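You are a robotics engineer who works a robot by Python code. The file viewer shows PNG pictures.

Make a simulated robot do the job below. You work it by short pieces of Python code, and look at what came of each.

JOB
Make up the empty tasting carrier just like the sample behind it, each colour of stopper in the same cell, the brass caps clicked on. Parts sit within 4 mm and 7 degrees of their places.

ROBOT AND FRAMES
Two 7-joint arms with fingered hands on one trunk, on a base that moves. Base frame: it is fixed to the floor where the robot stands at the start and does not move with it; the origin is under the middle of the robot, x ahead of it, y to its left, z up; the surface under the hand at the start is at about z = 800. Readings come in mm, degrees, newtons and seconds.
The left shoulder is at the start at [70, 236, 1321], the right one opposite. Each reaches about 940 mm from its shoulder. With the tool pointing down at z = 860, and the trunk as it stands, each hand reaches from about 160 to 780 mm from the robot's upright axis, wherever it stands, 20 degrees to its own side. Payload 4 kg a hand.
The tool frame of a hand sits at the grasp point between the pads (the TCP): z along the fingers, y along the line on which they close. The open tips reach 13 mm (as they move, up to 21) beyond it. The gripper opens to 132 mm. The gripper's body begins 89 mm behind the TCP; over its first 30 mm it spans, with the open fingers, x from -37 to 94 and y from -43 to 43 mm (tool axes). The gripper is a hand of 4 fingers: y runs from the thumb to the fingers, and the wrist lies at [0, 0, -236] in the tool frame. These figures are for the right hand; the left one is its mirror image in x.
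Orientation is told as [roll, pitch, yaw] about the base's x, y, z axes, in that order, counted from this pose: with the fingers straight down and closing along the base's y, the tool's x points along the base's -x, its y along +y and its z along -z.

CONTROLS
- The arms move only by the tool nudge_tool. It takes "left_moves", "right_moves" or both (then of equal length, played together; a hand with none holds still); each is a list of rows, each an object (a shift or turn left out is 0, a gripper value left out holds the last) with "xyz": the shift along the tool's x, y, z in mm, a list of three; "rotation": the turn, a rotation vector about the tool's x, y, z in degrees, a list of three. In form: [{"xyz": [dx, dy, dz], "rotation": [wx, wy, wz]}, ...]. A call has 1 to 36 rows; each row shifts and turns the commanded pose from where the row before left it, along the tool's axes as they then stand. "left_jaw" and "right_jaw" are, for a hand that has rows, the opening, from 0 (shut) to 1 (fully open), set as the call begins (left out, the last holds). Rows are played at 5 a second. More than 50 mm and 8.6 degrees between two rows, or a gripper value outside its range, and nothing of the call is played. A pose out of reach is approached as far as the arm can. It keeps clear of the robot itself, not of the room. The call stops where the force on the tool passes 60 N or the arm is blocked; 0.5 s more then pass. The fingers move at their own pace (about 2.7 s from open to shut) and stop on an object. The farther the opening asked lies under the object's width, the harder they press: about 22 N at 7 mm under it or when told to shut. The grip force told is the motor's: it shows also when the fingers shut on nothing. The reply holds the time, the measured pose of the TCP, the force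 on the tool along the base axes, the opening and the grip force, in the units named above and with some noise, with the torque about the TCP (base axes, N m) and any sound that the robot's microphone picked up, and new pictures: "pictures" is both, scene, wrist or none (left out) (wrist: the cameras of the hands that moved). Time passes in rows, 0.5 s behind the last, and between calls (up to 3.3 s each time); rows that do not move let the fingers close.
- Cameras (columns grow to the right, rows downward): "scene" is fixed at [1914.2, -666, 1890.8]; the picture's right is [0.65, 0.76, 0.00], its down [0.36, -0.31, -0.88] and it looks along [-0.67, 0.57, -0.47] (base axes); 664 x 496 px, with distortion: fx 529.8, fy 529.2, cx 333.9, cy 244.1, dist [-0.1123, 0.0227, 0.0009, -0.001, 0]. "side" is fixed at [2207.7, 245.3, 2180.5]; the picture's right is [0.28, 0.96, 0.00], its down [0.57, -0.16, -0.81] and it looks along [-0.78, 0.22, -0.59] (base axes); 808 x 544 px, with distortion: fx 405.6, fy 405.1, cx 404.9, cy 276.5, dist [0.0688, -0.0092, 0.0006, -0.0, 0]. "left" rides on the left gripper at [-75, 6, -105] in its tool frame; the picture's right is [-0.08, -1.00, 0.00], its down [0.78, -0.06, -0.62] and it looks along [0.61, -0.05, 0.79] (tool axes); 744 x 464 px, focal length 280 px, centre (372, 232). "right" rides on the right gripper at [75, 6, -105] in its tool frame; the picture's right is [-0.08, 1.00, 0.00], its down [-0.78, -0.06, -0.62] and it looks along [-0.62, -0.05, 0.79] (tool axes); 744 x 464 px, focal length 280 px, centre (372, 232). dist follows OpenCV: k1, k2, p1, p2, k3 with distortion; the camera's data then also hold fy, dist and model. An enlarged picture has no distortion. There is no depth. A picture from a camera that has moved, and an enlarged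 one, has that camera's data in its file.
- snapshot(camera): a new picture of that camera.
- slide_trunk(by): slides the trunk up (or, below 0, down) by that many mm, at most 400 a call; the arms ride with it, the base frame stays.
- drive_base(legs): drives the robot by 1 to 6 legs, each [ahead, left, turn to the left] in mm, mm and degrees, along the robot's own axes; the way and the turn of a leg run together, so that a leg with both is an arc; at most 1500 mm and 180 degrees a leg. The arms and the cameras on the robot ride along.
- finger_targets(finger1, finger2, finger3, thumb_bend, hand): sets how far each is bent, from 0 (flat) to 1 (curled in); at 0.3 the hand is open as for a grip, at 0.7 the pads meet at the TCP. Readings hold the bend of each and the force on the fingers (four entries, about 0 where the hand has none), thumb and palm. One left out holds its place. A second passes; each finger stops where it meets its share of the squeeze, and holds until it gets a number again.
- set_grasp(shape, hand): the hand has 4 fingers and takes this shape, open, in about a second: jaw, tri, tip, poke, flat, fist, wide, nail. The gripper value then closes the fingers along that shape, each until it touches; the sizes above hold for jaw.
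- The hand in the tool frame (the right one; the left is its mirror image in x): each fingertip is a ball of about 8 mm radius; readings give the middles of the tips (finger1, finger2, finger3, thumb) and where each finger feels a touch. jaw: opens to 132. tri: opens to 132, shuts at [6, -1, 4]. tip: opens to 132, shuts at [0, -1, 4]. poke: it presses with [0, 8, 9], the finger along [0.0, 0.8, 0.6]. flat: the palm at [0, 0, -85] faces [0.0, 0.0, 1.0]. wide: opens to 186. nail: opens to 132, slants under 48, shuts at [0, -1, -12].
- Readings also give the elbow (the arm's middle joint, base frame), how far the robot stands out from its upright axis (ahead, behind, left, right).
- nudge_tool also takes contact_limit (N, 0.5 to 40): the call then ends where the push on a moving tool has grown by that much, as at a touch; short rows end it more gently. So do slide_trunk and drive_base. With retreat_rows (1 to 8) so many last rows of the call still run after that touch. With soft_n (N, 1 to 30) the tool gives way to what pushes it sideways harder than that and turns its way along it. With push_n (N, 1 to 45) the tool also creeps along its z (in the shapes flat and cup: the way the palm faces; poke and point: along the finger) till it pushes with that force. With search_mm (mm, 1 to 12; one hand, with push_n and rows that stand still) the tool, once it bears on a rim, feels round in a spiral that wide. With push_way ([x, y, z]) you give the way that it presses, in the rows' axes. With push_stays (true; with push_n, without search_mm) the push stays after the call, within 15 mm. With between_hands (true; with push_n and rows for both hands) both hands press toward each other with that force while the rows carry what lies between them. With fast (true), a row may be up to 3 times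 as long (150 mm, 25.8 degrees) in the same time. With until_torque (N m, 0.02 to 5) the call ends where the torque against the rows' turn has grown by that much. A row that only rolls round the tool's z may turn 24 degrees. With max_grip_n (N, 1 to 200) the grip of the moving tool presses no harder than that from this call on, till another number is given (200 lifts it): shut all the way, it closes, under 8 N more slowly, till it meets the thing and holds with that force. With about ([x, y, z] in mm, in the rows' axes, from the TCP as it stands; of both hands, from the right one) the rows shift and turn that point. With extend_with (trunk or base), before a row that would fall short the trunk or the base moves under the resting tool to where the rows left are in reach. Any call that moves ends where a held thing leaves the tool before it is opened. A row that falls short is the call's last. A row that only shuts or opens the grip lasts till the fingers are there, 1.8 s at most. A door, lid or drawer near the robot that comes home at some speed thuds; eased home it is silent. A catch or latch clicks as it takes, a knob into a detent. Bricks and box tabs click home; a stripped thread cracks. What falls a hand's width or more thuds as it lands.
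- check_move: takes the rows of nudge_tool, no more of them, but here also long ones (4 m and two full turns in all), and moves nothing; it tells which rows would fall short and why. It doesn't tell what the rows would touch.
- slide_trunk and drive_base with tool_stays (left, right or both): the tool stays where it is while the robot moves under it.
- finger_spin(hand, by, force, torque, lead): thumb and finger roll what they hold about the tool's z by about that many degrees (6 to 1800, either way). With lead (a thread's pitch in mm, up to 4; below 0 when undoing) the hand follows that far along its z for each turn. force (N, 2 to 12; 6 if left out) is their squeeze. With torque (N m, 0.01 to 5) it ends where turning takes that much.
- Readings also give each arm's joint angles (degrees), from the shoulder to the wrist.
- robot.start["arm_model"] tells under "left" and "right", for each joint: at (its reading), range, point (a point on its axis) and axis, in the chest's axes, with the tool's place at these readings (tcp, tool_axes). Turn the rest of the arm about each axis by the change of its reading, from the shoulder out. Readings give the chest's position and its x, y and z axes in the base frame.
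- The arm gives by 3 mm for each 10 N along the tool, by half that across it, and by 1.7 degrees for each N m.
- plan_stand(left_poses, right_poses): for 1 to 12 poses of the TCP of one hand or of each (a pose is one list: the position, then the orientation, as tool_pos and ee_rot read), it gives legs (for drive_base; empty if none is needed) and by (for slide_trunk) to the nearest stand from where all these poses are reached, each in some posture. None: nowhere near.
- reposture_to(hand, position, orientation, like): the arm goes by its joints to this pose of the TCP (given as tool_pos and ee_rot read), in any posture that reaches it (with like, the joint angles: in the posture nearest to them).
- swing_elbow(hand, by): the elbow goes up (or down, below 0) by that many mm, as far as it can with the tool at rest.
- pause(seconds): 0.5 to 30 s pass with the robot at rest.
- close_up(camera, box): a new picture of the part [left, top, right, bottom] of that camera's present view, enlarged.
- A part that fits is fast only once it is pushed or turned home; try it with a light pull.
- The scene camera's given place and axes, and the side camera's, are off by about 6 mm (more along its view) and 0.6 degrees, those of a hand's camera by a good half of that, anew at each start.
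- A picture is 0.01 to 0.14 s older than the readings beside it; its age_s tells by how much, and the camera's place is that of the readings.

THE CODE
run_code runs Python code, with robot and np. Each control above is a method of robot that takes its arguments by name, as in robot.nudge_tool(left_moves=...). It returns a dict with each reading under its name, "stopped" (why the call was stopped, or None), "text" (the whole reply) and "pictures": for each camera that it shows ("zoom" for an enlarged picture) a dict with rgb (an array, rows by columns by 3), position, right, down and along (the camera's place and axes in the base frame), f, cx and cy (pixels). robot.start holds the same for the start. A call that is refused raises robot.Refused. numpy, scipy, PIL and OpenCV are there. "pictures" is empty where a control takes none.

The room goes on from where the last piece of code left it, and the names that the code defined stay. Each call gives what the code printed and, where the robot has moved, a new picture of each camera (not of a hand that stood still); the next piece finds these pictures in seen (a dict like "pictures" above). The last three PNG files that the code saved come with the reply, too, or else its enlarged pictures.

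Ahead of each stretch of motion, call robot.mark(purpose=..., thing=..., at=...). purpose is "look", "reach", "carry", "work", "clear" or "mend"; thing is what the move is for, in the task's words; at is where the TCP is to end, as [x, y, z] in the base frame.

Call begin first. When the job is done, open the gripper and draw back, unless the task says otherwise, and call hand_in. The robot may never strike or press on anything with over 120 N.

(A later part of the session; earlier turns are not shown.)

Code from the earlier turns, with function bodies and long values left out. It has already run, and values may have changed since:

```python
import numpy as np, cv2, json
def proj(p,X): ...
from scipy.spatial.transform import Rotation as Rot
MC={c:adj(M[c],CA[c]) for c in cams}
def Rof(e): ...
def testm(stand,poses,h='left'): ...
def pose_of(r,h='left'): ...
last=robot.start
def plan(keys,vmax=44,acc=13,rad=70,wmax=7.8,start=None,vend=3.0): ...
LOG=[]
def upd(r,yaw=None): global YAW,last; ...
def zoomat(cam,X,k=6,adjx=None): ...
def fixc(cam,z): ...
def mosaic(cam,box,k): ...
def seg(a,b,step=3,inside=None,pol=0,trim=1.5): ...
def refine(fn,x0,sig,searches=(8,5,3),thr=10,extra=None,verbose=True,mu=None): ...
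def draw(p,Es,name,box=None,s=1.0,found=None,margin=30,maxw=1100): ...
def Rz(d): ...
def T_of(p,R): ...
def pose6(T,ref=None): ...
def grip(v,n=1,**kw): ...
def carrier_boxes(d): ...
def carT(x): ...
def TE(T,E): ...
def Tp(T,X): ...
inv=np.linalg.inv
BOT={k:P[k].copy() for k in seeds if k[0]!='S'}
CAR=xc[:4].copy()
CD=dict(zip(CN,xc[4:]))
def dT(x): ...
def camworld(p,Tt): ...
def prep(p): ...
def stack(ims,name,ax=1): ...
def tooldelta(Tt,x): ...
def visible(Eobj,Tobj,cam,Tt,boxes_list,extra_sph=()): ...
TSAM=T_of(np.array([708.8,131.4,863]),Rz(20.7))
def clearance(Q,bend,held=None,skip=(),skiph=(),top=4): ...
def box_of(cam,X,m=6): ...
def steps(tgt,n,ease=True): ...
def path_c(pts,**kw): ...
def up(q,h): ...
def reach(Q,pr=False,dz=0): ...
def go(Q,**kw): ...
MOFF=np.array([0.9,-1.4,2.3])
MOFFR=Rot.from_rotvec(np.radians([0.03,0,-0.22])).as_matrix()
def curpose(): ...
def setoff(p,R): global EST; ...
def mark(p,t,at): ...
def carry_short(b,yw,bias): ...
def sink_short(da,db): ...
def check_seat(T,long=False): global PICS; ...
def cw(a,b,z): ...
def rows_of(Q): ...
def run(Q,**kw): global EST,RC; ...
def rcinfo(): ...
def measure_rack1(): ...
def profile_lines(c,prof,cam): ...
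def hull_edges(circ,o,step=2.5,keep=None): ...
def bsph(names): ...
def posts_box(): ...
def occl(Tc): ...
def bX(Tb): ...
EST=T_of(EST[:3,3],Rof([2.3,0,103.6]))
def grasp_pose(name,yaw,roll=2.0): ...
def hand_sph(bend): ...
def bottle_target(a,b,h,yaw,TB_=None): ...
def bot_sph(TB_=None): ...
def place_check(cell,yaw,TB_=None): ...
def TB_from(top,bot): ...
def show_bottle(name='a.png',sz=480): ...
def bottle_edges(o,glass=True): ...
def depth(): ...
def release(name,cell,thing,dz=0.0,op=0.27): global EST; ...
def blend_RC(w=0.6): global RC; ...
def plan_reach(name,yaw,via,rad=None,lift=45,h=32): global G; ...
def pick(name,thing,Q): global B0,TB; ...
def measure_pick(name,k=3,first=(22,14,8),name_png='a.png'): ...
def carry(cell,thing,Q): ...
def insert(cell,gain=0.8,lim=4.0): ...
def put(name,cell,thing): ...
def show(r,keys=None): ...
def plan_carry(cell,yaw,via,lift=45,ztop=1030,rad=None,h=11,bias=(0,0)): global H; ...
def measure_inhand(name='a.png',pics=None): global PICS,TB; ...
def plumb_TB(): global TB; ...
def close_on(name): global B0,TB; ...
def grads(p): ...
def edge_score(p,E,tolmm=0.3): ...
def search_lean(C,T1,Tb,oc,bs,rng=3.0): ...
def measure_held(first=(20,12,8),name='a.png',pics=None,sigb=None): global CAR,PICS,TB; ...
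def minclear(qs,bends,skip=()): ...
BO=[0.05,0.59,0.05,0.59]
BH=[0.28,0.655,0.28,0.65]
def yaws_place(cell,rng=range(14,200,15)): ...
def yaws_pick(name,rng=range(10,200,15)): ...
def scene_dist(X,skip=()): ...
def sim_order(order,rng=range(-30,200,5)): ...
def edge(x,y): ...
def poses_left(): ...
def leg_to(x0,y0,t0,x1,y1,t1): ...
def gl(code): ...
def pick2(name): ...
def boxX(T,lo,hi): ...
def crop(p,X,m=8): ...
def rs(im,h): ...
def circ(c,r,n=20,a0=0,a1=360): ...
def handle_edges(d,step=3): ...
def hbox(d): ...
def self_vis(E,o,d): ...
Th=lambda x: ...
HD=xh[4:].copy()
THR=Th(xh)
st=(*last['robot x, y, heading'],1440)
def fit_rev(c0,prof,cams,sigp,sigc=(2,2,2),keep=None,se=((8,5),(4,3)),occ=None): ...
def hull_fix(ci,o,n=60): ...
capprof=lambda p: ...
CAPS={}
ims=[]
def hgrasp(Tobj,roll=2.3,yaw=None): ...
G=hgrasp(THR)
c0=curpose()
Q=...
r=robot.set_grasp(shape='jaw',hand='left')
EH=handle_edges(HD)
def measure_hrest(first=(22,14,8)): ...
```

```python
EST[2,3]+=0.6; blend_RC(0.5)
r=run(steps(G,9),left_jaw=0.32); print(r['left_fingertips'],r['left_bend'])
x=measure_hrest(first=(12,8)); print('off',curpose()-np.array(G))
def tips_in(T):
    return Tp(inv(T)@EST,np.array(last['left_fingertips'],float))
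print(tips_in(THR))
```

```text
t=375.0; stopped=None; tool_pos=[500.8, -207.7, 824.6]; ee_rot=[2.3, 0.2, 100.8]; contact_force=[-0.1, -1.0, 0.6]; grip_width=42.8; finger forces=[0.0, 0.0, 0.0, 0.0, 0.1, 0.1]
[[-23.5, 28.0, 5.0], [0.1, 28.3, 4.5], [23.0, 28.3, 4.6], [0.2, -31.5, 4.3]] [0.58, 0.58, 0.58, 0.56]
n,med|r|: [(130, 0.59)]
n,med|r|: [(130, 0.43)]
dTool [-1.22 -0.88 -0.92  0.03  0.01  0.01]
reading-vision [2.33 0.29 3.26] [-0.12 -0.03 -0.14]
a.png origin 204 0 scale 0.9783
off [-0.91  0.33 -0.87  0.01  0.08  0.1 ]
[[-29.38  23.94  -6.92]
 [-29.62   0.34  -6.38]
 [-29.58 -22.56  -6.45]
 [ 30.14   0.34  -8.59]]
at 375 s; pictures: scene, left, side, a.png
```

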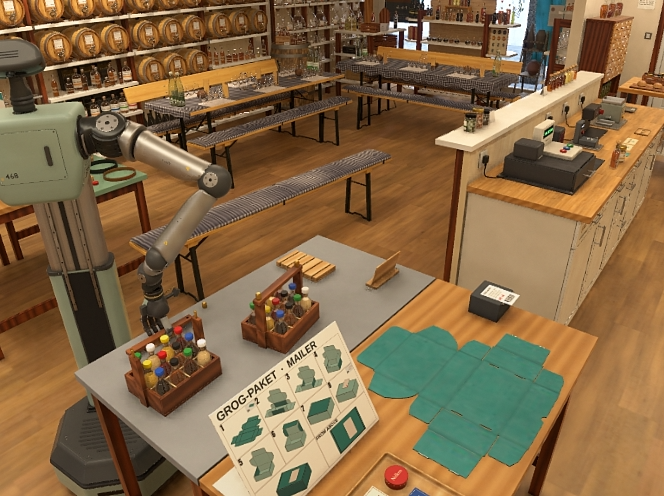

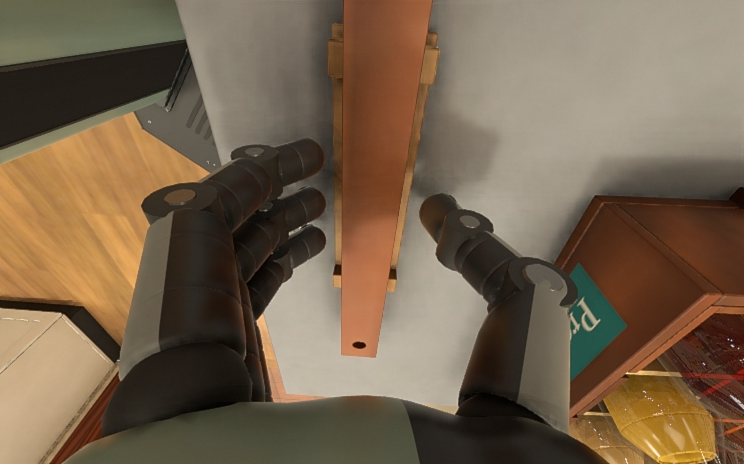

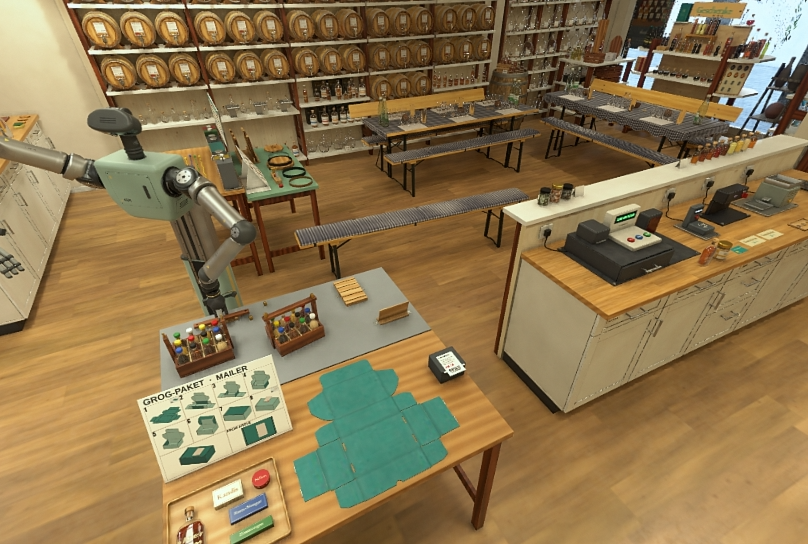

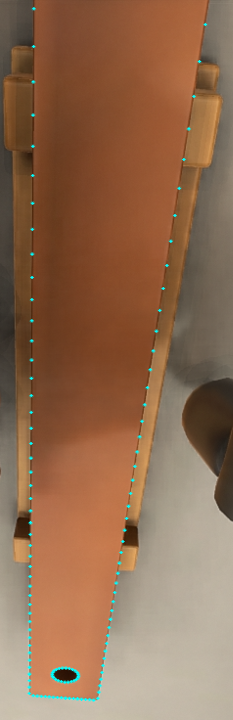

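```python
r=grip(0.0,n=1,max_grip_n=18); print(r['left_fingertips'],r['left_touch'],r['left_bend'],r['left_grasp_force'])
THD=inv(EST)@THR
def measure_hhand(first=(14,8)):
    global THD
    T=EST@THD; pic=prep(mosaic('left',box_of('left',Tp(T,EH[:,:3]),12),2)); cam=camworld(pic,EST); x=np.zeros(6); T0=THD.copy()
    ob=lambda x:EST@T0@dT(x)
    for se in[first,(5,3)]:
        v=visible(EH,ob(x),cam,EST,[(ob(x),hbox(HD))])
        x=refine(lambda x:[(cam,TE(ob(x),EH[v]))],x,[1.5,1,.7,.7,1.5,1.5],searches=se,mu=np.zeros(6),thr=8)
    THD=T0@dT(x); print('d',x); draw(cam,[TE(EST@THD,EH[v])],'a.png',maxw=900); return x
measure_hhand(); print(tips_in(EST@THD))
```

```text
t=376.3; stopped=None; tool_pos=[501.1, -207.7, 824.7]; ee_rot=[2.3, 0.2, 100.8]; contact_force=[0.6, 0.0, -0.3]; grip_width=21.2; finger forces=[4.7, 4.8, 4.1, 0.1, 13.6, 0.0]
[[-23.0, 17.2, 4.6], [-0.1, 16.8, 5.1], [23.5, 16.8, 6.4], [0.7, -21.2, 3.1]] [[-23.3, 10.8, 4.4], [0.3, 11.2, 5.0], [23.0, 10.8, 4.9], [-1.1, -14.8, 4.0]] [0.65, 0.65, 0.65, 0.62] 18.5
n,med|r|: [(122, 0.48)]
n,med|r|: [(122, 0.45)]
d [ 1.22 -0.07 -1.3  -0.46 -0.14  0.15]
a.png origin 202 0 scale 0.9756
[[-19.75  23.63  -5.42]
 [-19.39   0.73  -6.09]
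 [-19.47 -22.86  -7.54]
 [ 18.66  -0.1   -5.72]]
at 376 s; pictures: scene, left, side, a.png
```

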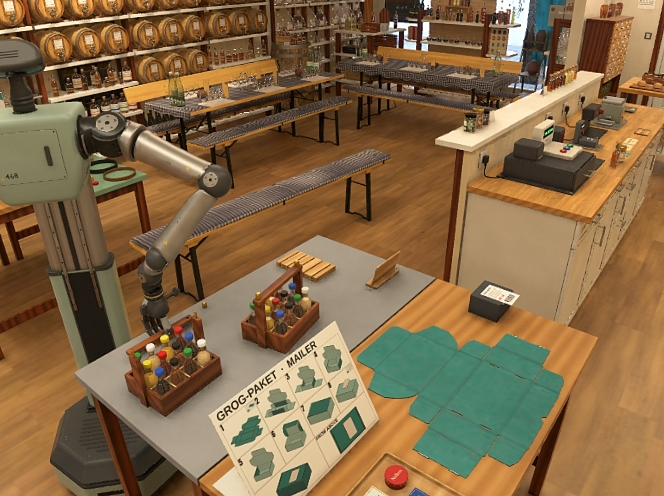

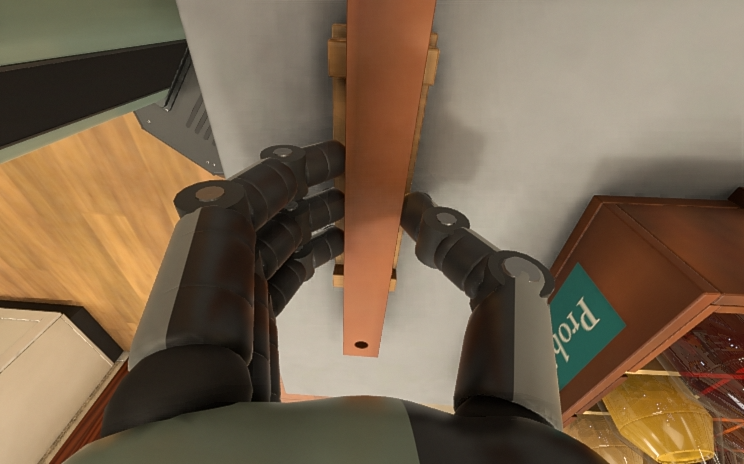

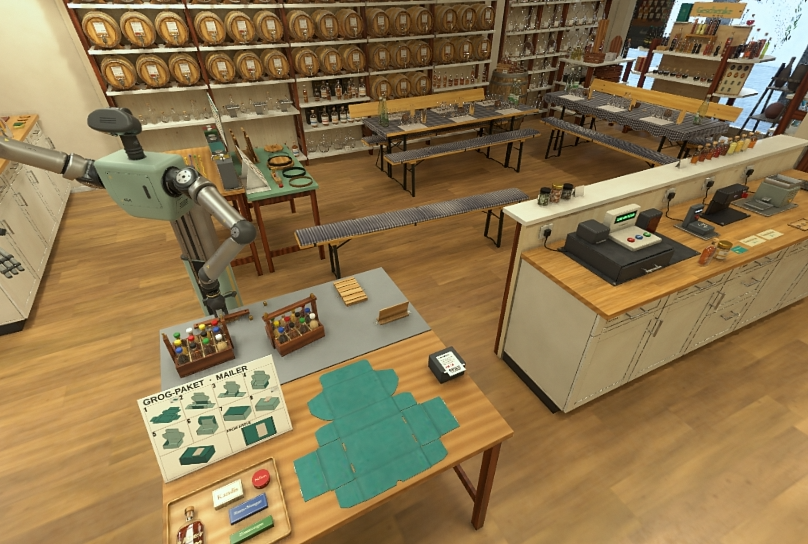

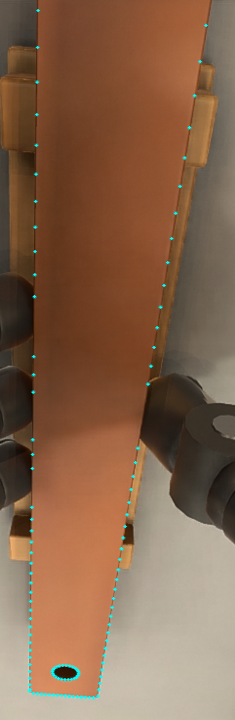

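```python
pinprof=lambda p:[(3.4+p[0],-22),(3.4+p[0],-1.2+p[1]),(2.4+p[2],0)]
def pin_edges(o,prof,n=44,zmin=-20):
    E=hull_edges(prof,o,0.2); E=E[E[:,2]>zmin]; return E[np.linspace(0,len(E)-1,n).astype(int)]
ims=[]; PIN={}
for s in(-1,1):
    c0=Tp(carT(CAR),[0,s*110.2,131.2]); x=np.r_[c0,0,0,0]
    cams=[MC['scene'],MC['side']]+[prep(fixc(cm,zoomat(cm,np.array([c0])))) for cm in('scene','side')]
    fnp=lambda x:[(c_,TE(T_of(x[:3],np.eye(3)),pin_edges(np.array(c_['position'])-x[:3],pinprof(x[3:])))) for c_ in cams]
    x=refine(fnp,x,[2,2,2,.5,.5,.5],searches=(6,4,3),thr=5); print(s,x,Tp(inv(carT(CAR)),x[:3]),refine.sd); PIN[s]=x
    for c_,E in fnp(x):
        q=proj(c_,E[:,:3]); m=q.mean(0); h=(q.max(0)-q.min(0)).max()*0.8
        ims.append(draw(c_,[E[::2]],None,box=[m[0]-h,m[1]-h,m[0]+h,m[1]+h],s=240/(2*h)))
stack(ims,'a.png')
```

```text
n,med|r|: [(44, 0.28), (44, 0.21), (44, 0.16), (44, 0.17)]
-1 [ 746.58 -371.78  996.27    0.55   -0.36    0.48] [   0.71 -110.02  133.12] [0.11 0.03 0.35 0.03 0.36 0.36]
n,med|r|: [(44, 0.13), (44, 0.15), (44, 0.08), (44, 0.22)]
1 [ 694.24 -157.87  995.06    0.46   -0.55    0.44] [  0.34 110.2  131.91] [0.12 0.04 0.28 0.04 0.3  0.27]
at 376 s; pictures: a.png
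```

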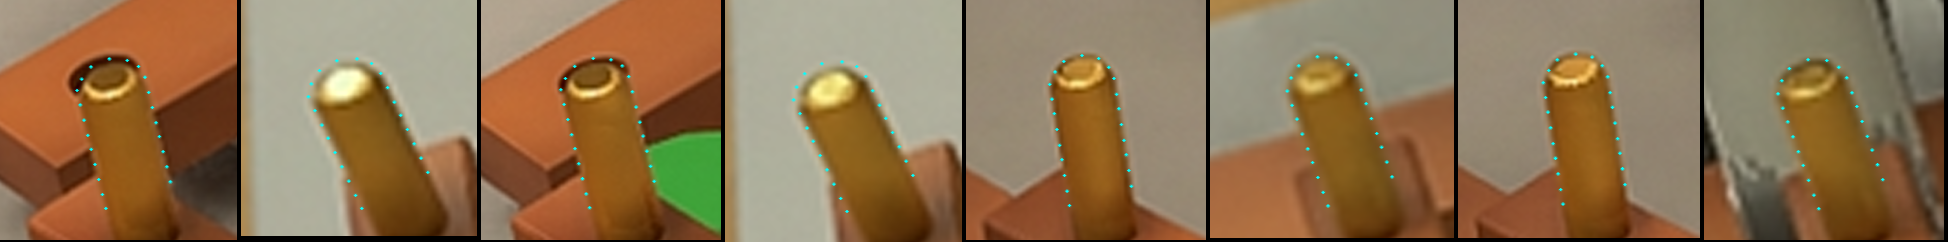

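```python
PZ=131.9; PA=0.3
THD=inv(EST)@T_of((EST@THD)[:3,3]*[1,1,0]+[0,0,824.2],Rz(np.degrees(np.arctan2((EST@THD)[1,0],(EST@THD)[0,0]))))
def htarget(h): return list(pose6(carT(CAR)@T_of(np.array([PA,0,PZ+h+HD[2]]),np.eye(3))@inv(THD),103))
H=htarget(7); print(H); c0=curpose()
Q=plan([up(list(c0),48),[575,-228,980],[675,-254,1034],[H[0],H[1],1034]+H[3:],H],rad=[28,60,30,16],acc=9,vmax=38)
hs=np.array([list(Tp(THD,[0,b,-6.25]))+[12] for b in np.linspace(-120,120,25)])
print(len(Q)); print(Q[::2].round(0)); clearance(Q[3:],[.65,.65,.65,.62],hs,top=8,skip=('handle','table')); reach(Q)
print(robot.check_move(left_moves=rows_of(Q))['text'][:100])
```

```text
[np.float64(717.7624237612995), np.float64(-264.9750502165304), np.float64(1011.7440751459892), np.float64(2.3092298169227994), np.float64(0.0794427887534802), np.float64(103.60602064828406)]
16
[[ 498. -208.  821.    2.    0.  101.]
 [ 499. -208.  845.    2.    0.  101.]
 [ 516. -212.  894.    2.    0.  101.]
 [ 556. -223.  951.    2.    0.  102.]
 [ 609. -237.  997.    2.    0.  103.]
 [ 665. -251. 1028.    2.    0.  103.]
 [ 705. -262. 1034.    2.    0.  104.]
 [ 718. -265. 1018.    2.    0.  104.]]
clear: [(('held', 'posts'), (1.2, 12.0)), (('hand', 'red1'), (50.0, 3.75)), (('hand', 'yellow1'), (57.6, 4.5)), (('held', 'red1'), (59.9, 4.5)), (('held', 'yellow1'), (60.6, 4.5)), (('held', 'white2'), (61.2, 4.75)), (('held', 'green1'), (62.4, 4.75)), (('held', 'black2'), (66.8, 12.0))]
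joint margins [29, 27, 23, 20, 18, 17, 17, 16, 16, 16, 17, 18, 18, 19, 20]
every row is in reach
left fingertips at the last pose, as now bent (base frame): [[698.0, -248.0, 1
at 376 s; pictures: scene, side
```

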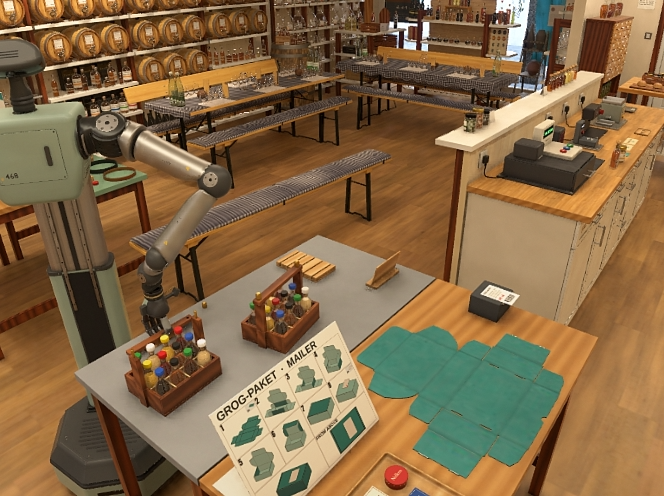

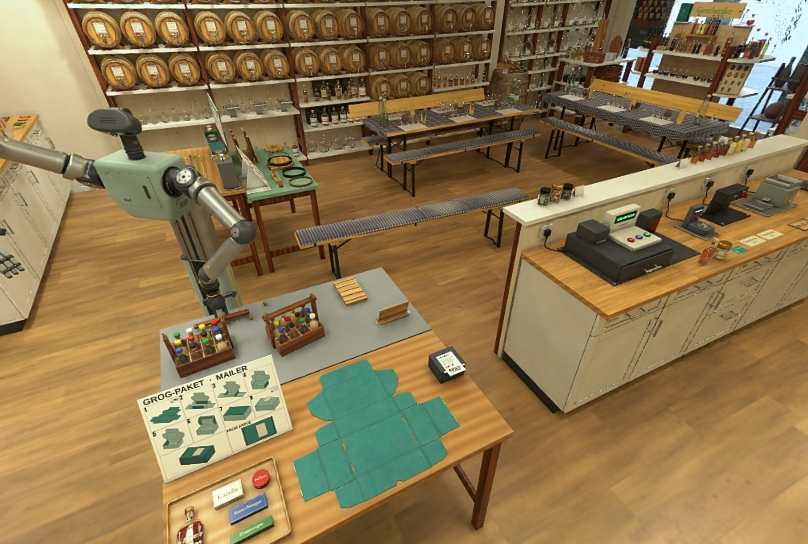

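```python
H=htarget(9)
Q=plan([up(list(c0),48),[575,-228,980],[675,-254,1035],[H[0],H[1],1035]+H[3:],H],rad=[28,60,30,16],acc=9,vmax=38)
mark('carry','carrier handle',htarget(-25.6)); r=go(Q); print(r['left_touch'],r['left_bend'])
PPROF=[(3.9,-24),(3.9,-1.6),(2.85,0)]
def post_edges():
    E=[]; pa,b0,b1,pz=CD['pa'],CD['pb0'],CD['pb1'],CD['pz']
    for s in(-1,1):
        for u in(-1,1):
            E+=[seg([u*pa,s*b0,pz],[u*pa,s*b1,pz],1.5)]+[seg([u*pa,s*b,pz],[u*pa,s*b,pz-45],2.5) for b in(b0,b1)]
        E+=[seg([-pa,s*b,pz],[pa,s*b,pz],1.5) for b in(b0,b1)]
    return np.vstack(E)
EP=post_edges()
def pins_E(o):
    return np.vstack([TE(T_of(np.array([0,s*110.1,PZ]),np.eye(3)),pin_edges(o-[0,s*110.1,PZ],PPROF,n=50,zmin=-22)) for s in(-1,1)])
def measure_hover(first=(16,10,7),pics=None,show=True):
    global THD,PICS,CARP
    p0,R0_=pose_of(last); Tt=T_of(0.5*(EST[:3,3]+p0-MOFF),EST[:3,:3]); Tc0=carT(CAR)
    if pics is None:
        Xall=np.vstack([Tp(Tt@THD,EH[:,:3]),Tp(Tc0,EP[:,:3])])
        pics=dict(scene=prep(fixc('scene',mosaic('scene',box_of('scene',Xall),6))),side=prep(fixc('side',mosaic('side',box_of('side',Xall),6))),left=prep(mosaic('left',[250,0,500,400],3)))
    PICS=pics; bs=bsph(list(BOT))
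    def parts(x):
        T1=tooldelta(Tt,x[6:12]); return T1,T1@THD@dT(x[:6]),carT(CAR+x[12:16]),[pics['scene'],pics['side'],camworld(pics['left'],T1)]
    def fn(x):
        T1,Th_,Tc,C=parts(x); return [(c_,np.vstack([TE(Th_,e),TE(Tc,b)])) for c_,e,b in zip(C,E1,E2)]
    x=np.zeros(16)
    for se in[first,(5,4),(3,2.5)]:
        T1,Th_,Tc,C=parts(x); oc=[(Tc,np.r_[carrier_boxes(CD),posts_box()]),(Th_,hbox(HD))]; E1=[];E2=[]
        for c_ in C:
            E1.append(EH[visible(EH,Th_,c_,T1,oc)]); pe=pins_E(Tp(inv(Tc),c_['position']))
            E2.append(np.vstack([EP[visible(EP,Tc,c_,T1,oc,bs)],pe[visible(pe,Tc,c_,T1,[(Tc,carrier_boxes(CD)),oc[1]],bs)]]))
        x=refine(fn,x,[1,1,1,1,1.5,.7,2,2,1.5,.3,.3,.3,.5,.5,.5,.2],searches=se,mu=np.zeros(16),thr=6,verbose=se[0]==3)
    T1,Th_,Tc,C=parts(x); print('dIn',x[:6],'dTool',x[6:12],'dCar',x[12:]); THD=THD@dT(x[:6]); CARP=CAR+x[12:16]; setoff(T1[:3,3],T1[:3,:3])
    Tl=inv(Tc)@Th_
    for s in(-1,1): print('hole bottom rel. pin top',s,Tp(Tl,[0,s*HD[3],-HD[2]])-[0,s*110.1,PZ])
    print('tilt',np.degrees(Rot.from_matrix(Tl[:3,:3]).as_rotvec()))
    ims=[]
    for c_,E in fn(x*np.r_[np.zeros(6),np.ones(10)]):
        for s in((-1,1) if c_ is not None and c_['f']>1500 else(-1,)):
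            m=proj(c_,Tp(Tc,[[0,s*110.1,PZ]]))[0]; h=32*c_['f']/np.linalg.norm(Tp(Tc,[0,s*110.1,PZ])-c_['position'])
            ims.append(draw(c_,[E],None,box=[m[0]-h*0.85,m[1]-h,m[0]+h*0.85,m[1]+h],s=400/(2*h)))
    stack(ims,'a.png'); return Tl
Tl=measure_hover()
```

```text
t=379.7; stopped=None; tool_pos=[721.0, -265.1, 1017.1]; ee_rot=[2.2, 0.0, 103.4]; contact_force=[-0.4, -0.6, -0.1]; grip_width=21.5; finger forces=[5.7, 5.7, 5.4, 0.0, 16.7, 0.0]
[[-22.4, 10.8, 5.2], [-0.7, 11.2, 5.2], [22.7, 10.9, 5.0], [0.5, -15.5, 4.8]] [0.65, 0.65, 0.65, 0.62]
n,med|r|: [(525, 0.22), (555, 0.36), (123, 0.42)]
dIn [-0.12  0.45  0.3   0.08  0.58 -0.44] dTool [ 0.54 -2.34  1.1   0.06  0.07  0.11] dCar [ 0.17  0.15 -0.15  0.1 ]
reading-vision [1.53 1.58 1.73] [ 0.05 -0.16 -0.32]
hole bottom rel. pin top -1 [ 0.28 -1.63 10.8 ]
hole bottom rel. pin top 1 [ 1.91 -1.74 11.37]
tilt [ 0.15  0.64 -0.42]
at 380 s; pictures: scene, left, side, a.png
```

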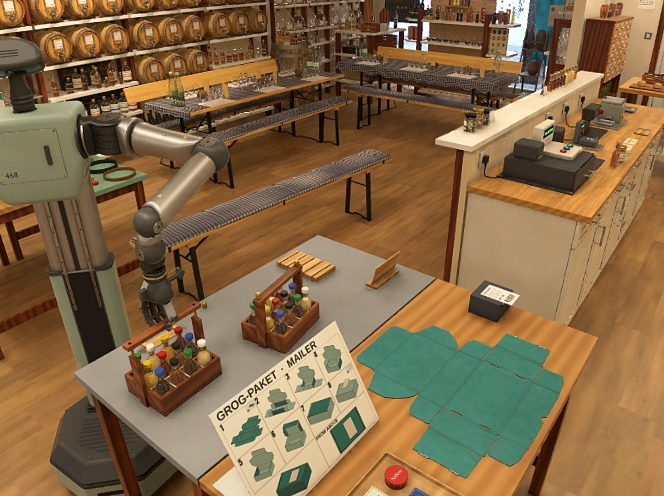

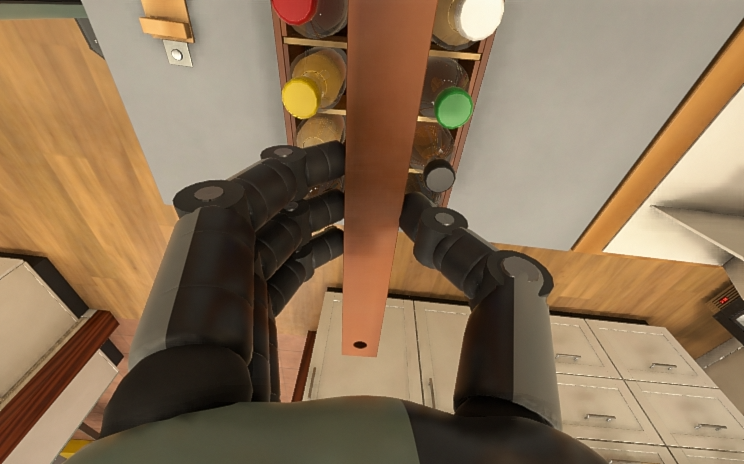

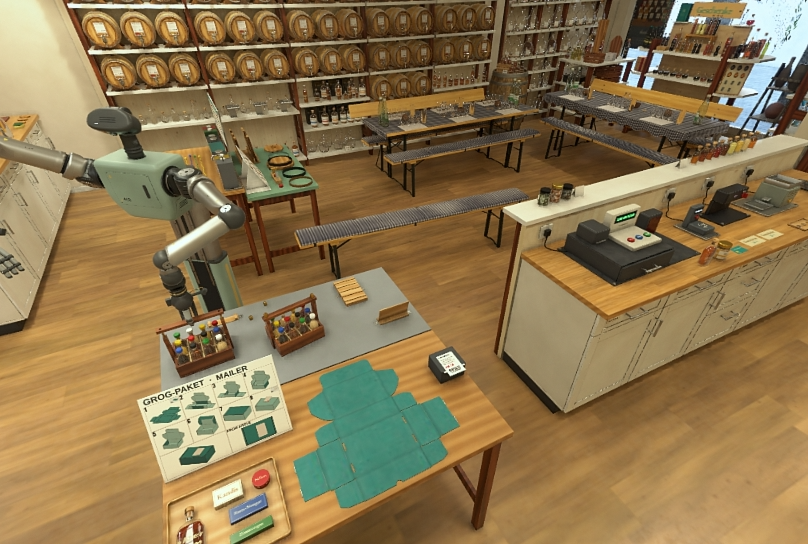

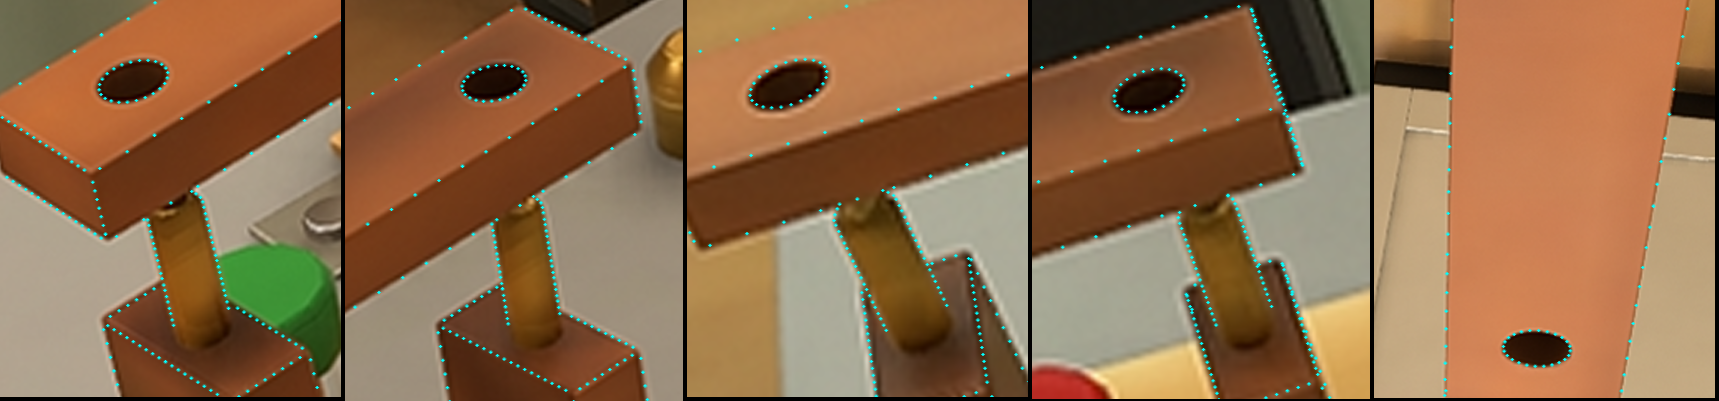

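```python
def hcorr(Tl,h,gain=1.0):
    "cumulative row (carrier frame, turn about the TCP) that puts the handle level, centred, its underside h over the pin tips"
    rot=-np.degrees(Rot.from_matrix(Tl[:3,:3]).as_rotvec())*gain
    tcp=Tp(Tl@inv(THD),[0,0,0]); c=Tp(Tl,[0,0,-HD[2]]); d=np.array([0,0,PZ+h])-c; d[:2]*=gain
    d-=np.cross(np.radians(rot),c-tcp); return np.r_[d,rot]
blend_RC(0.5)
d=hcorr(Tl,2.2); print(d)
r=path_c([d*[.5,.5,.35,.5,.5,.5],d*[.9,.9,.72,.9,.9,.9],d],contact_limit=3)
Tl=measure_hover(first=(10,7))
```

```text
[-1.2   1.69 -8.91 -0.15 -0.64  0.42]
t=380.8; stopped=None; tool_pos=[719.0, -263.7, 1009.4]; ee_rot=[1.9, 0.5, 104.0]; contact_force=[0.6, 0.5, -0.3]; grip_width=21.5; finger forces=[5.7, 5.7, 5.2, 0.0, 16.7, 0.0]
n,med|r|: [(492, 0.23), (520, 0.34), (123, 0.36)]
dIn [-0.05  0.25  0.39  0.12  0.12  0.03] dTool [ 0.82 -1.09 -0.14 -0.44 -0.03  0.02] dCar [0.47 0.24 0.31 0.04]
reading-vision [0.18 1.2  2.75] [ 0.07  0.11 -0.17]
hole bottom rel. pin top -1 [0.81 0.43 2.9 ]
hole bottom rel. pin top 1 [0.37 0.33 1.7 ]
tilt [-0.31  0.2   0.11]
at 381 s; pictures: scene, left, side, a.png
```

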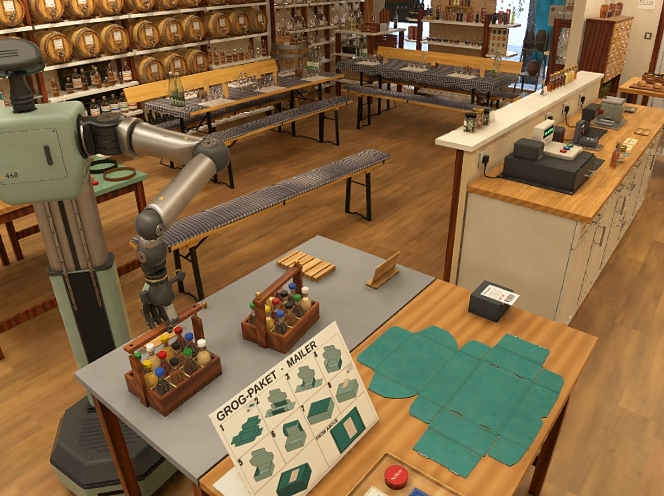

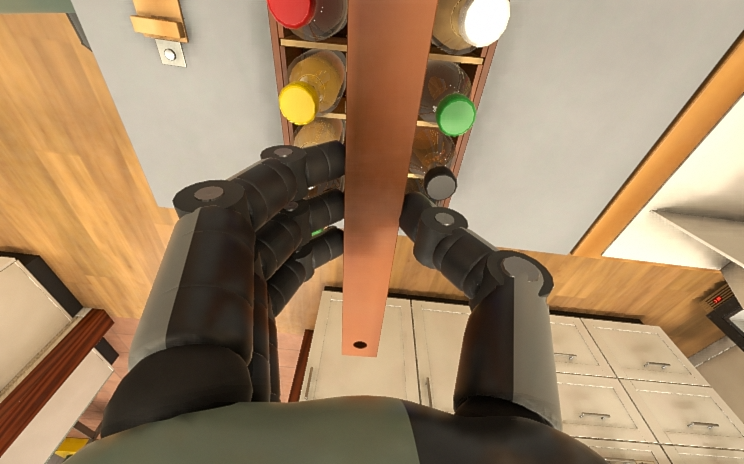

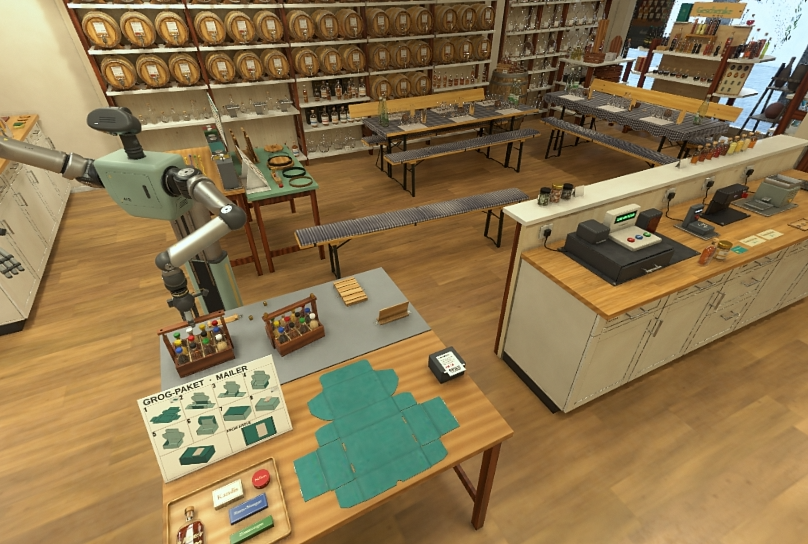

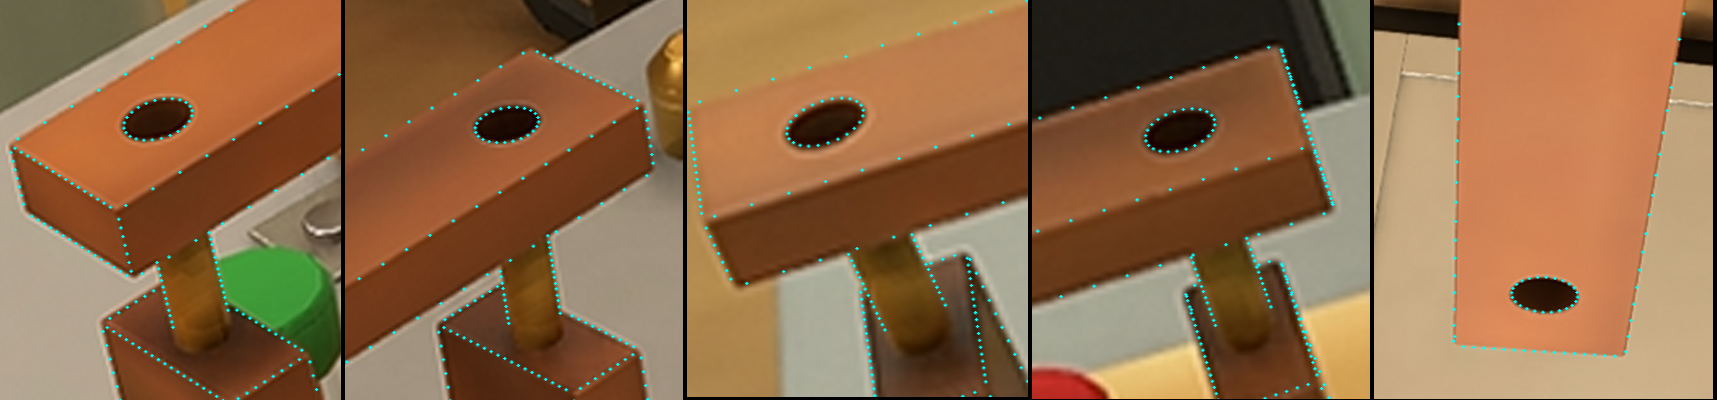

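```python
d=hcorr(Tl,0,gain=0.6); print(d)
pts=[np.r_[d[:2]*min(1,f),d[2]+h,d[3:]*min(1,f)] for f,h in[(.7,1.0),(1,-0.5),(1,-2),(1,-4),(1,-7),(1,-11),(1,-15),(1,-19),(1,-22),(1,-24.3),(1,-25.6),(1,-26.4)]]
r=path_c(pts,contact_limit=5); print(r['left_torque'],r.get('sound'),r['text'][:0]); print('underside by reading',Tp(inv(carT(CAR))@T_of(pose_of(r)[0]-[0.6,1.0,2.5],EST[:3,:3])@THD,[0,0,-HD[2]])-[0,0,CD['pz']])
ims=[]
for cm in('scene','side'):
    for s in(-1,1):
        X=Tp(carT(CAR),[[0,s*110.1,PZ-10]]); c_=fixc(cm,zoomat(cm,X)); m=proj(c_,X)[0]; h=32*c_['f']/np.linalg.norm(X[0]-c_['position'])
        ims.append(draw(c_,[np.zeros((1,10))],None,box=[m[0]-h,m[1]-h,m[0]+h,m[1]+h],s=400/(2*h)))
stack(ims,'a.png')
```

```text
[-0.37 -0.26 -2.31  0.19 -0.12 -0.07]
t=383.9; stopped=stopped in row 12 (left hand): the force; tool_pos=[718.8, -264.8, 982.4]; ee_rot=[1.5, 0.1, 103.9]; contact_force=[0.7, 1.4, -0.3]; grip_width=22.3; finger forces=[6.0, 5.8, 6.3, 0.0, 19.1, 0.0]
  (pose from reading; off by [-0.62  1.84  2.16] )
[-0.04, 0.03, -0.05] None 
underside by reading [ 0.34 -0.15  1.47]
at 384 s; pictures: scene, left, side, a.png
```

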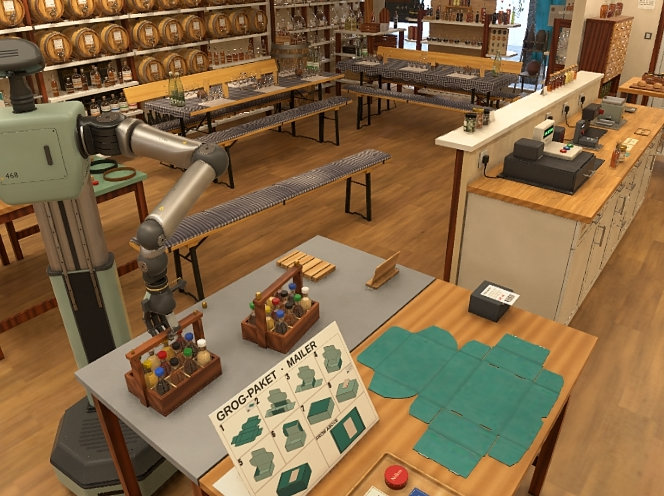

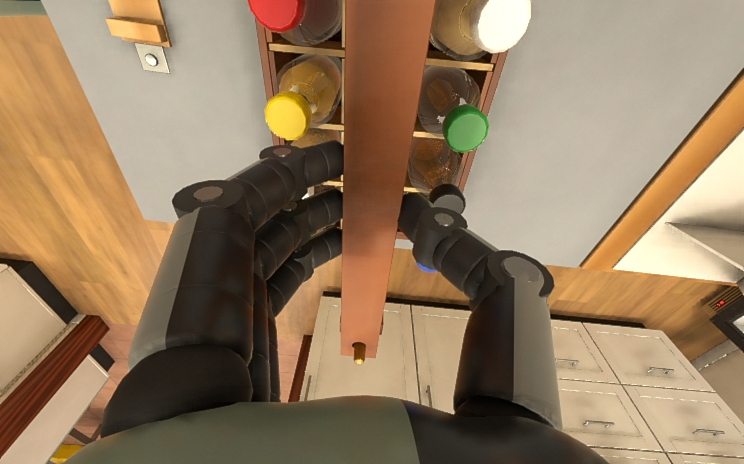

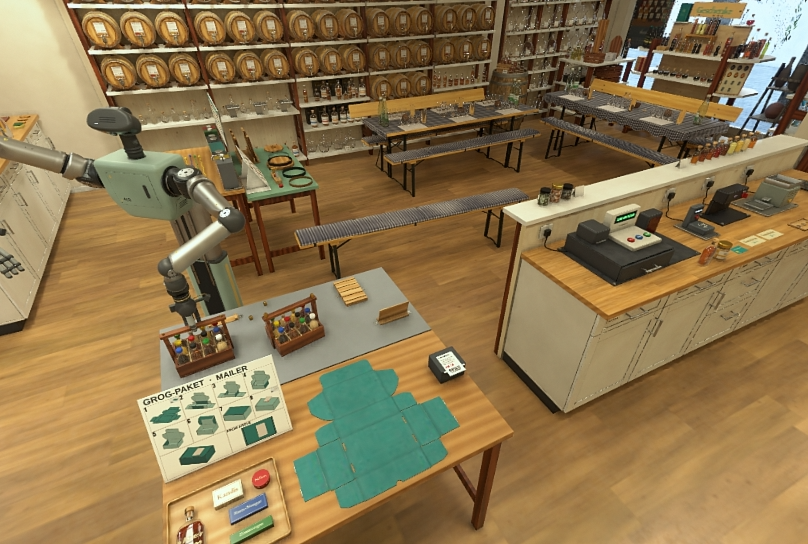

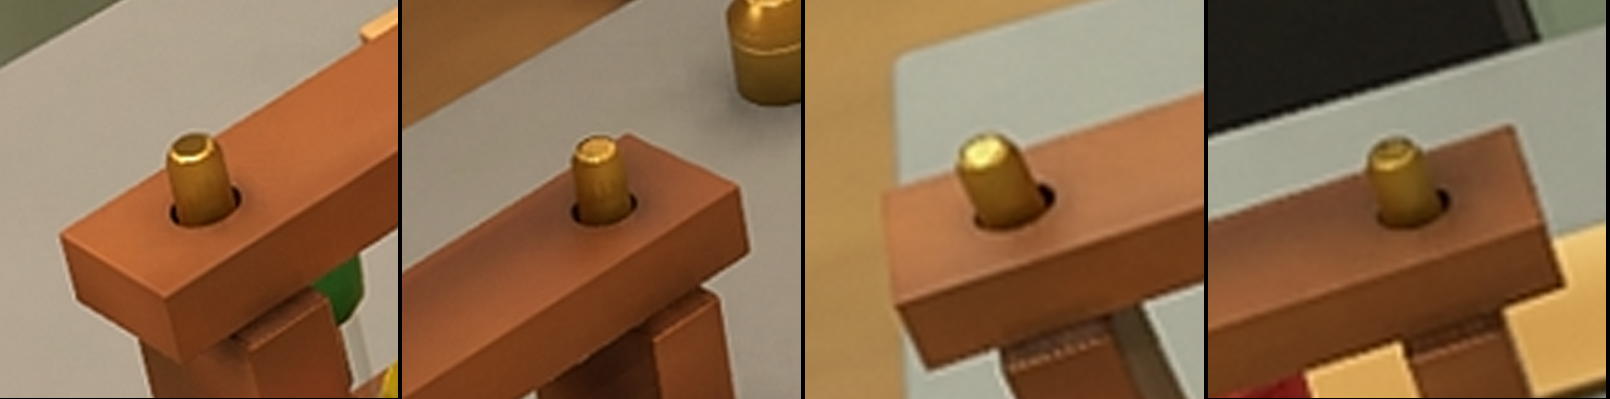

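```python
def rev_edges(o,prof,n=60,keep=None):
    E=hull_edges(prof,o,0.2,keep); return E[np.linspace(0,len(E)-1,n).astype(int)]
capprof=lambda p:[(8.9+p[0],0),(8.9+p[0],15+p[1]),(4.5+p[2],21.2+p[3])]
C0=[np.array([425.6,-8.1,797.5]),np.array([519.8,-77.3,797.8])]+[Tp(TSAM,[0,s*110.1,119.5]) for s in(-1,1)]
cl=[[MC['scene'],MC['side'],MC['left']],[MC['side'],MC['right']]]+[[prep(fixc(cm,zoomat(cm,np.array([c+[0,0,10]])))) for cm in('scene','side')] for c in C0[2:]]
cl[0]+=[prep(fixc('side',zoomat('side',np.array([C0[0]]))))]; cl[1]+=[prep(fixc('side',zoomat('side',np.array([C0[1]]))))]
def fnc(x):
    out=[]; pr=capprof(x[:4])
    for i,cs in enumerate(cl):
        c=C0[i]+x[4+3*i:7+3*i]
        for c_ in cs: out.append((c_,TE(T_of(c,np.eye(3)),np.vstack([rev_edges(np.array(c_['position'])-c,pr),circ([0,0,pr[2][1]],pr[2][0],0+1)]))))
    return out
x=refine(fnc,np.zeros(16),[.5,1.5,1,1.5]+[2,2,1]*2+[2,2,3]*2,searches=(8,5,4,3),thr=5); print(x[:4],refine.sd[:4]); CPROF=capprof(x[:4]); print(CPROF)
CP=[C0[i]+x[4+3*i:7+3*i] for i in range(4)]; print(CP[:2],[Tp(inv(TSAM),c) for c in CP[2:]])
ims=[]
for c_,E in fnc(x):
    q=proj(c_,E[:,:3]); m=q.mean(0); h=(q.max(0)-q.min(0)).max()*0.8
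    ims.append(draw(c_,[E[::2]],None,box=[m[0]-h,m[1]-h,m[0]+h,m[1]+h],s=300/(2*h)))
stack(ims[:7],'a.png'); stack(ims[7:],'b.png')
# the sample's handle
cs=[prep(fixc(cm,mosaic(cm,box_of(cm,Tp(TSAM,EH[:,:3]+[0,0,119])),6))) for cm in('scene','side')]
Ts=lambda x:TSAM@T_of(np.array([0,0,118.9]),np.eye(3))@dT(x); caps=[np.r_[c+[0,0,z],10] for c in CP[2:] for z in(5,14)]
V=[visible(EH,Ts(np.zeros(6)),c_,EST,[(Ts(np.zeros(6)),hbox(HD))],caps) for c_ in cs]
xs=refine(lambda x:[(c_,TE(Ts(x),EH[v])) for c_,v in zip(cs,V)],np.zeros(6),[2,2,2,.5,1,1],searches=(8,5,3),thr=6); print('sample handle',xs,[Tp(inv(Ts(xs)),c) for c in CP[2:]])
```

```text
n,med|r|: [(61, 0.34), (61, 0.38), (61, 0.28), (61, 0.52), (61, 0.16), (61, 0.4), (61, 0.24), (61, 0.17), (60, 0.09), (61, 0.11), (61, 0.17)]
[-0.09  0.84  0.25 -0.16] [0.03 0.15 0.13 0.14]
[(np.float64(8.805997904389024), 0), (np.float64(8.805997904389024), np.float64(15.837258474876753)), (np.float64(4.746079055284958), np.float64(21.035466435636078))]
[array([425.52,  -8.23, 796.86]), array([519.83, -77.53, 797.27])] [array([   1.27, -111.53,  119.84]), array([ -1.05, 108.45, 119.78])]
n,med|r|: [(219, 0.13), (229, 0.1)]
sample handle [ 0.01 -1.57  0.78 -0.05  0.18  0.66] [array([  -0.  , -109.98,    0.08]), array([  0.21, 110.02,   0.18])]
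at 384 s; pictures: b.png
```

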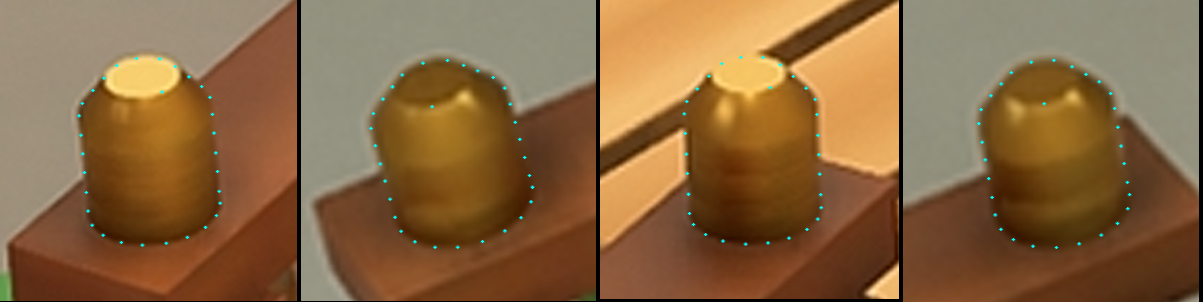

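```python
CAPP={'cap1':CP[1].copy(),'cap2':CP[0].copy()}
_sd2=scene_dist
def scene_dist(X,skip=()):
    out=_sd2(X,tuple(skip)+('handle',))
    def bd(T,lo,hi):
        Xl=Tp(inv(T),X); q=np.maximum(np.array(lo)-Xl,Xl-np.array(hi)); return np.linalg.norm(np.maximum(q,0),axis=1)+np.minimum(q.max(1),0)
    out['bar']=bd(carT(CAR),[-12.9,-126,106.3],[12.9,126,119]); out['rest']=np.minimum(bd(THR,[-23,-66,-27],[23,66,-12]),bd(THR,[-11,-90,-27],[11,90,-20]))
    for k,c in CAPP.items():
        q=np.stack([np.linalg.norm(X[:,:2]-c[:2],axis=1)-8.8,np.maximum(c[2]-X[:,2],X[:,2]-c[2]-21.3)],1); out[k]=np.linalg.norm(np.maximum(q,0),axis=1)+np.minimum(q.max(1),0)
    return {k:v for k,v in out.items() if k not in skip}
def cgrasp(c,yaw,h=12.0,roll=2.6):
    R=Rof([roll,0,yaw]); return list(np.array(c)+[0,0,h]-R@np.array([0,-0.6,4.1]))+[roll,0,yaw]
for nm in CAPP:
    print(nm,{y:(int(minclear([up(cgrasp(CAPP[nm],y),h) for h in(0,30)],(BH,BO),(nm,'table'))),int(minclear([up(cgrasp(CAPP[nm],y),50)],([0,.3,0,.3],),('table',))),testm(st,[cgrasp(CAPP[nm],y)])[0]) for y in range(-10,110,15)})
for s in(-1,1):
    c=Tp(carT(CAR),[0,s*110.1,119]); print(s,{y:(round(minclear([cgrasp(c,y)],([.27,.68,.27,.67],BO),('posts',)),1),testm(st,[cgrasp(c,y),up(cgrasp(c,y),35)])) for y in(-10,0,14,30,60,104)})
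for L in LOG:
    if L.get('left_shape')=='tip' and L['left_grip_width']<16.5 and 0: print(L['left_fingertips'])
```

```text
cap1 {-10: (16, 34, 25), 5: (22, 36, 26), 20: (26, 45, 27), 35: (5, 53, 27), 50: (9, 46, 27), 65: (3, 49, 28), 80: (14, 57, 28), 95: (23, 65, 28)}
cap2 {-10: (85, 66, 14), 5: (77, 66, 25), 20: (68, 61, 25), 35: (60, 48, 26), 50: (56, 41, 26), 65: (58, 43, 26), 80: (64, 54, 26), 95: (72, 66, 26)}
-1 {-10: (np.float64(2.6), [22, 20]), 0: (np.float64(2.6), [22, 20]), 14: (np.float64(2.6), [22, 20]), 30: (np.float64(2.6), [21, 20]), 60: (np.float64(2.6), [21, 20]), 104: (np.float64(2.6), [21, 20])}
1 {-10: (np.float64(2.0), [17, 12]), 0: (np.float64(2.0), [17, 12]), 14: (np.float64(2.0), [17, 12]), 30: (np.float64(2.0), [16, 12]), 60: (np.float64(2.6), [17, 12]), 104: (np.float64(2.6), [17, 12])}
at 384 s; pictures: none, as the robot has not moved
```

```python
c0=curpose(); G=cgrasp(CAPP['cap1'],10)
Q=plan([up(list(c0),42),[600,-165,1012,2,0,58],[G[0]+8,G[1]-8,925,2.6,0,16],up(G,48)],rad=[22,60,35],wmax=8.2)
print(len(Q)); clearance(Q[2:],[.58,.58,.58,.56],top=6); reach(Q)
t_=robot.check_move(left_moves=rows_of(np.vstack([Q,[G]])))['text']; assert 'every row is in reach' in t_, t_
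mark('clear','carrier handle',up(list(c0),42)); r=grip(0.3)
mark('reach','brass cap',G); go(Q)
r=robot.set_grasp(shape='tip',hand='left'); upd(r); print(r['left_bend'],r['left_fingertips'])
def measure_cap(c,first=(22,14,8),k=4,png='a.png'):
    p0,R0_=pose_of(last); Rm=Rot.from_matrix([EST[:3,:3],MOFFR.T@R0_]).mean().as_matrix()
    Tt=T_of(0.4*EST[:3,3]+0.6*(p0-MOFF-[0,0,0.4]),Rm); Tb=T_of(c,np.eye(3))
    pic=prep(mosaic('left',box_of('left',boxX(Tb,(-9,-9,0),(9,9,21)),12),k)); pic['ss']=k/2; x=np.zeros(3); z3=np.zeros(3)
    for se in[first,(5,4,2.5)]:
        T1=tooldelta(Tt,np.r_[x,z3]); cam=camworld(pic,T1); E=hull_edges(CPROF,np.array(cam['position'])-c,0.8)
        Ew=TE(Tb,E[visible(E,Tb,cam,T1,[])])
        x=refine(lambda x:[(camworld(pic,tooldelta(Tt,np.r_[x,z3])),Ew)],x,[2,2,0.25],searches=se,mu=np.zeros(3),verbose=se!=first)
    T1=tooldelta(Tt,np.r_[x,z3]); print('dTool',x); setoff(T1[:3,3],T1[:3,:3]); draw(camworld(pic,T1),[Ew],png,maxw=400); return x
x=measure_cap(CAPP['cap1']); print('off',curpose()-np.array(up(G,48)))
```

```text
19
clear: [(('hand', 'bar'), (19.8, 0.0)), (('hand', 'cap1'), (35.3, 16.0)), (('hand', 'posts'), (40.1, 5.25)), (('hand', 'rest'), (45.8, 16.0)), (('hand', 'table'), (49.0, 16.0)), (('hand', 'red1'), (60.0, 8.25))]
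joint margins [18, 18, 18, 18, 17, 17, 16, 16, 16, 15, 15, 15, 15, 16, 19, 23, 25, 26]
t=385.4; stopped=None; tool_pos=[718.7, -265.2, 982.1]; ee_rot=[1.5, 0.1, 103.9]; contact_force=[0.3, 0.3, 0.2]; grip_width=38.3; finger forces=[0.1, 0.0, 0.0, 0.0, 0.1, 0.0]
t=389.2; stopped=None; tool_pos=[521.3, -78.3, 863.3]; ee_rot=[2.6, 0.3, 9.6]; contact_force=[0.2, -0.5, -1.0]; grip_width=38.8; finger forces=[0.1, 0.0, 0.1, 0.1, 0.0, 0.1]
t=390.1; stopped=None; tool_pos=[520.5, -76.6, 862.7]; ee_rot=[2.6, 0.3, 9.7]; contact_force=[-0.1, 0.3, 0.6]; grip_width=130.9; finger forces=[0.0, 0.1, 0.0, 0.1, 0.0, 0.0]
[0.03, 0.31, 0.04, 0.33] [[-22.7, 100.5, -10.1], [1.0, 73.0, 5.9], [23.3, 100.2, -9.8], [-0.8, -71.1, 5.2]]
n,med|r|: [(108, 0.26)]
dTool [-0.78 -0.14 -0.25]
reading-vision [ 1.61 -0.49  2.39] [-0.01  0.15 -0.26]
a.png origin 293 119 scale 1.5195
off [-0.87  1.01 -1.08 -0.01  0.15 -0.04]
at 390 s; pictures: scene, left, side, a.png
```

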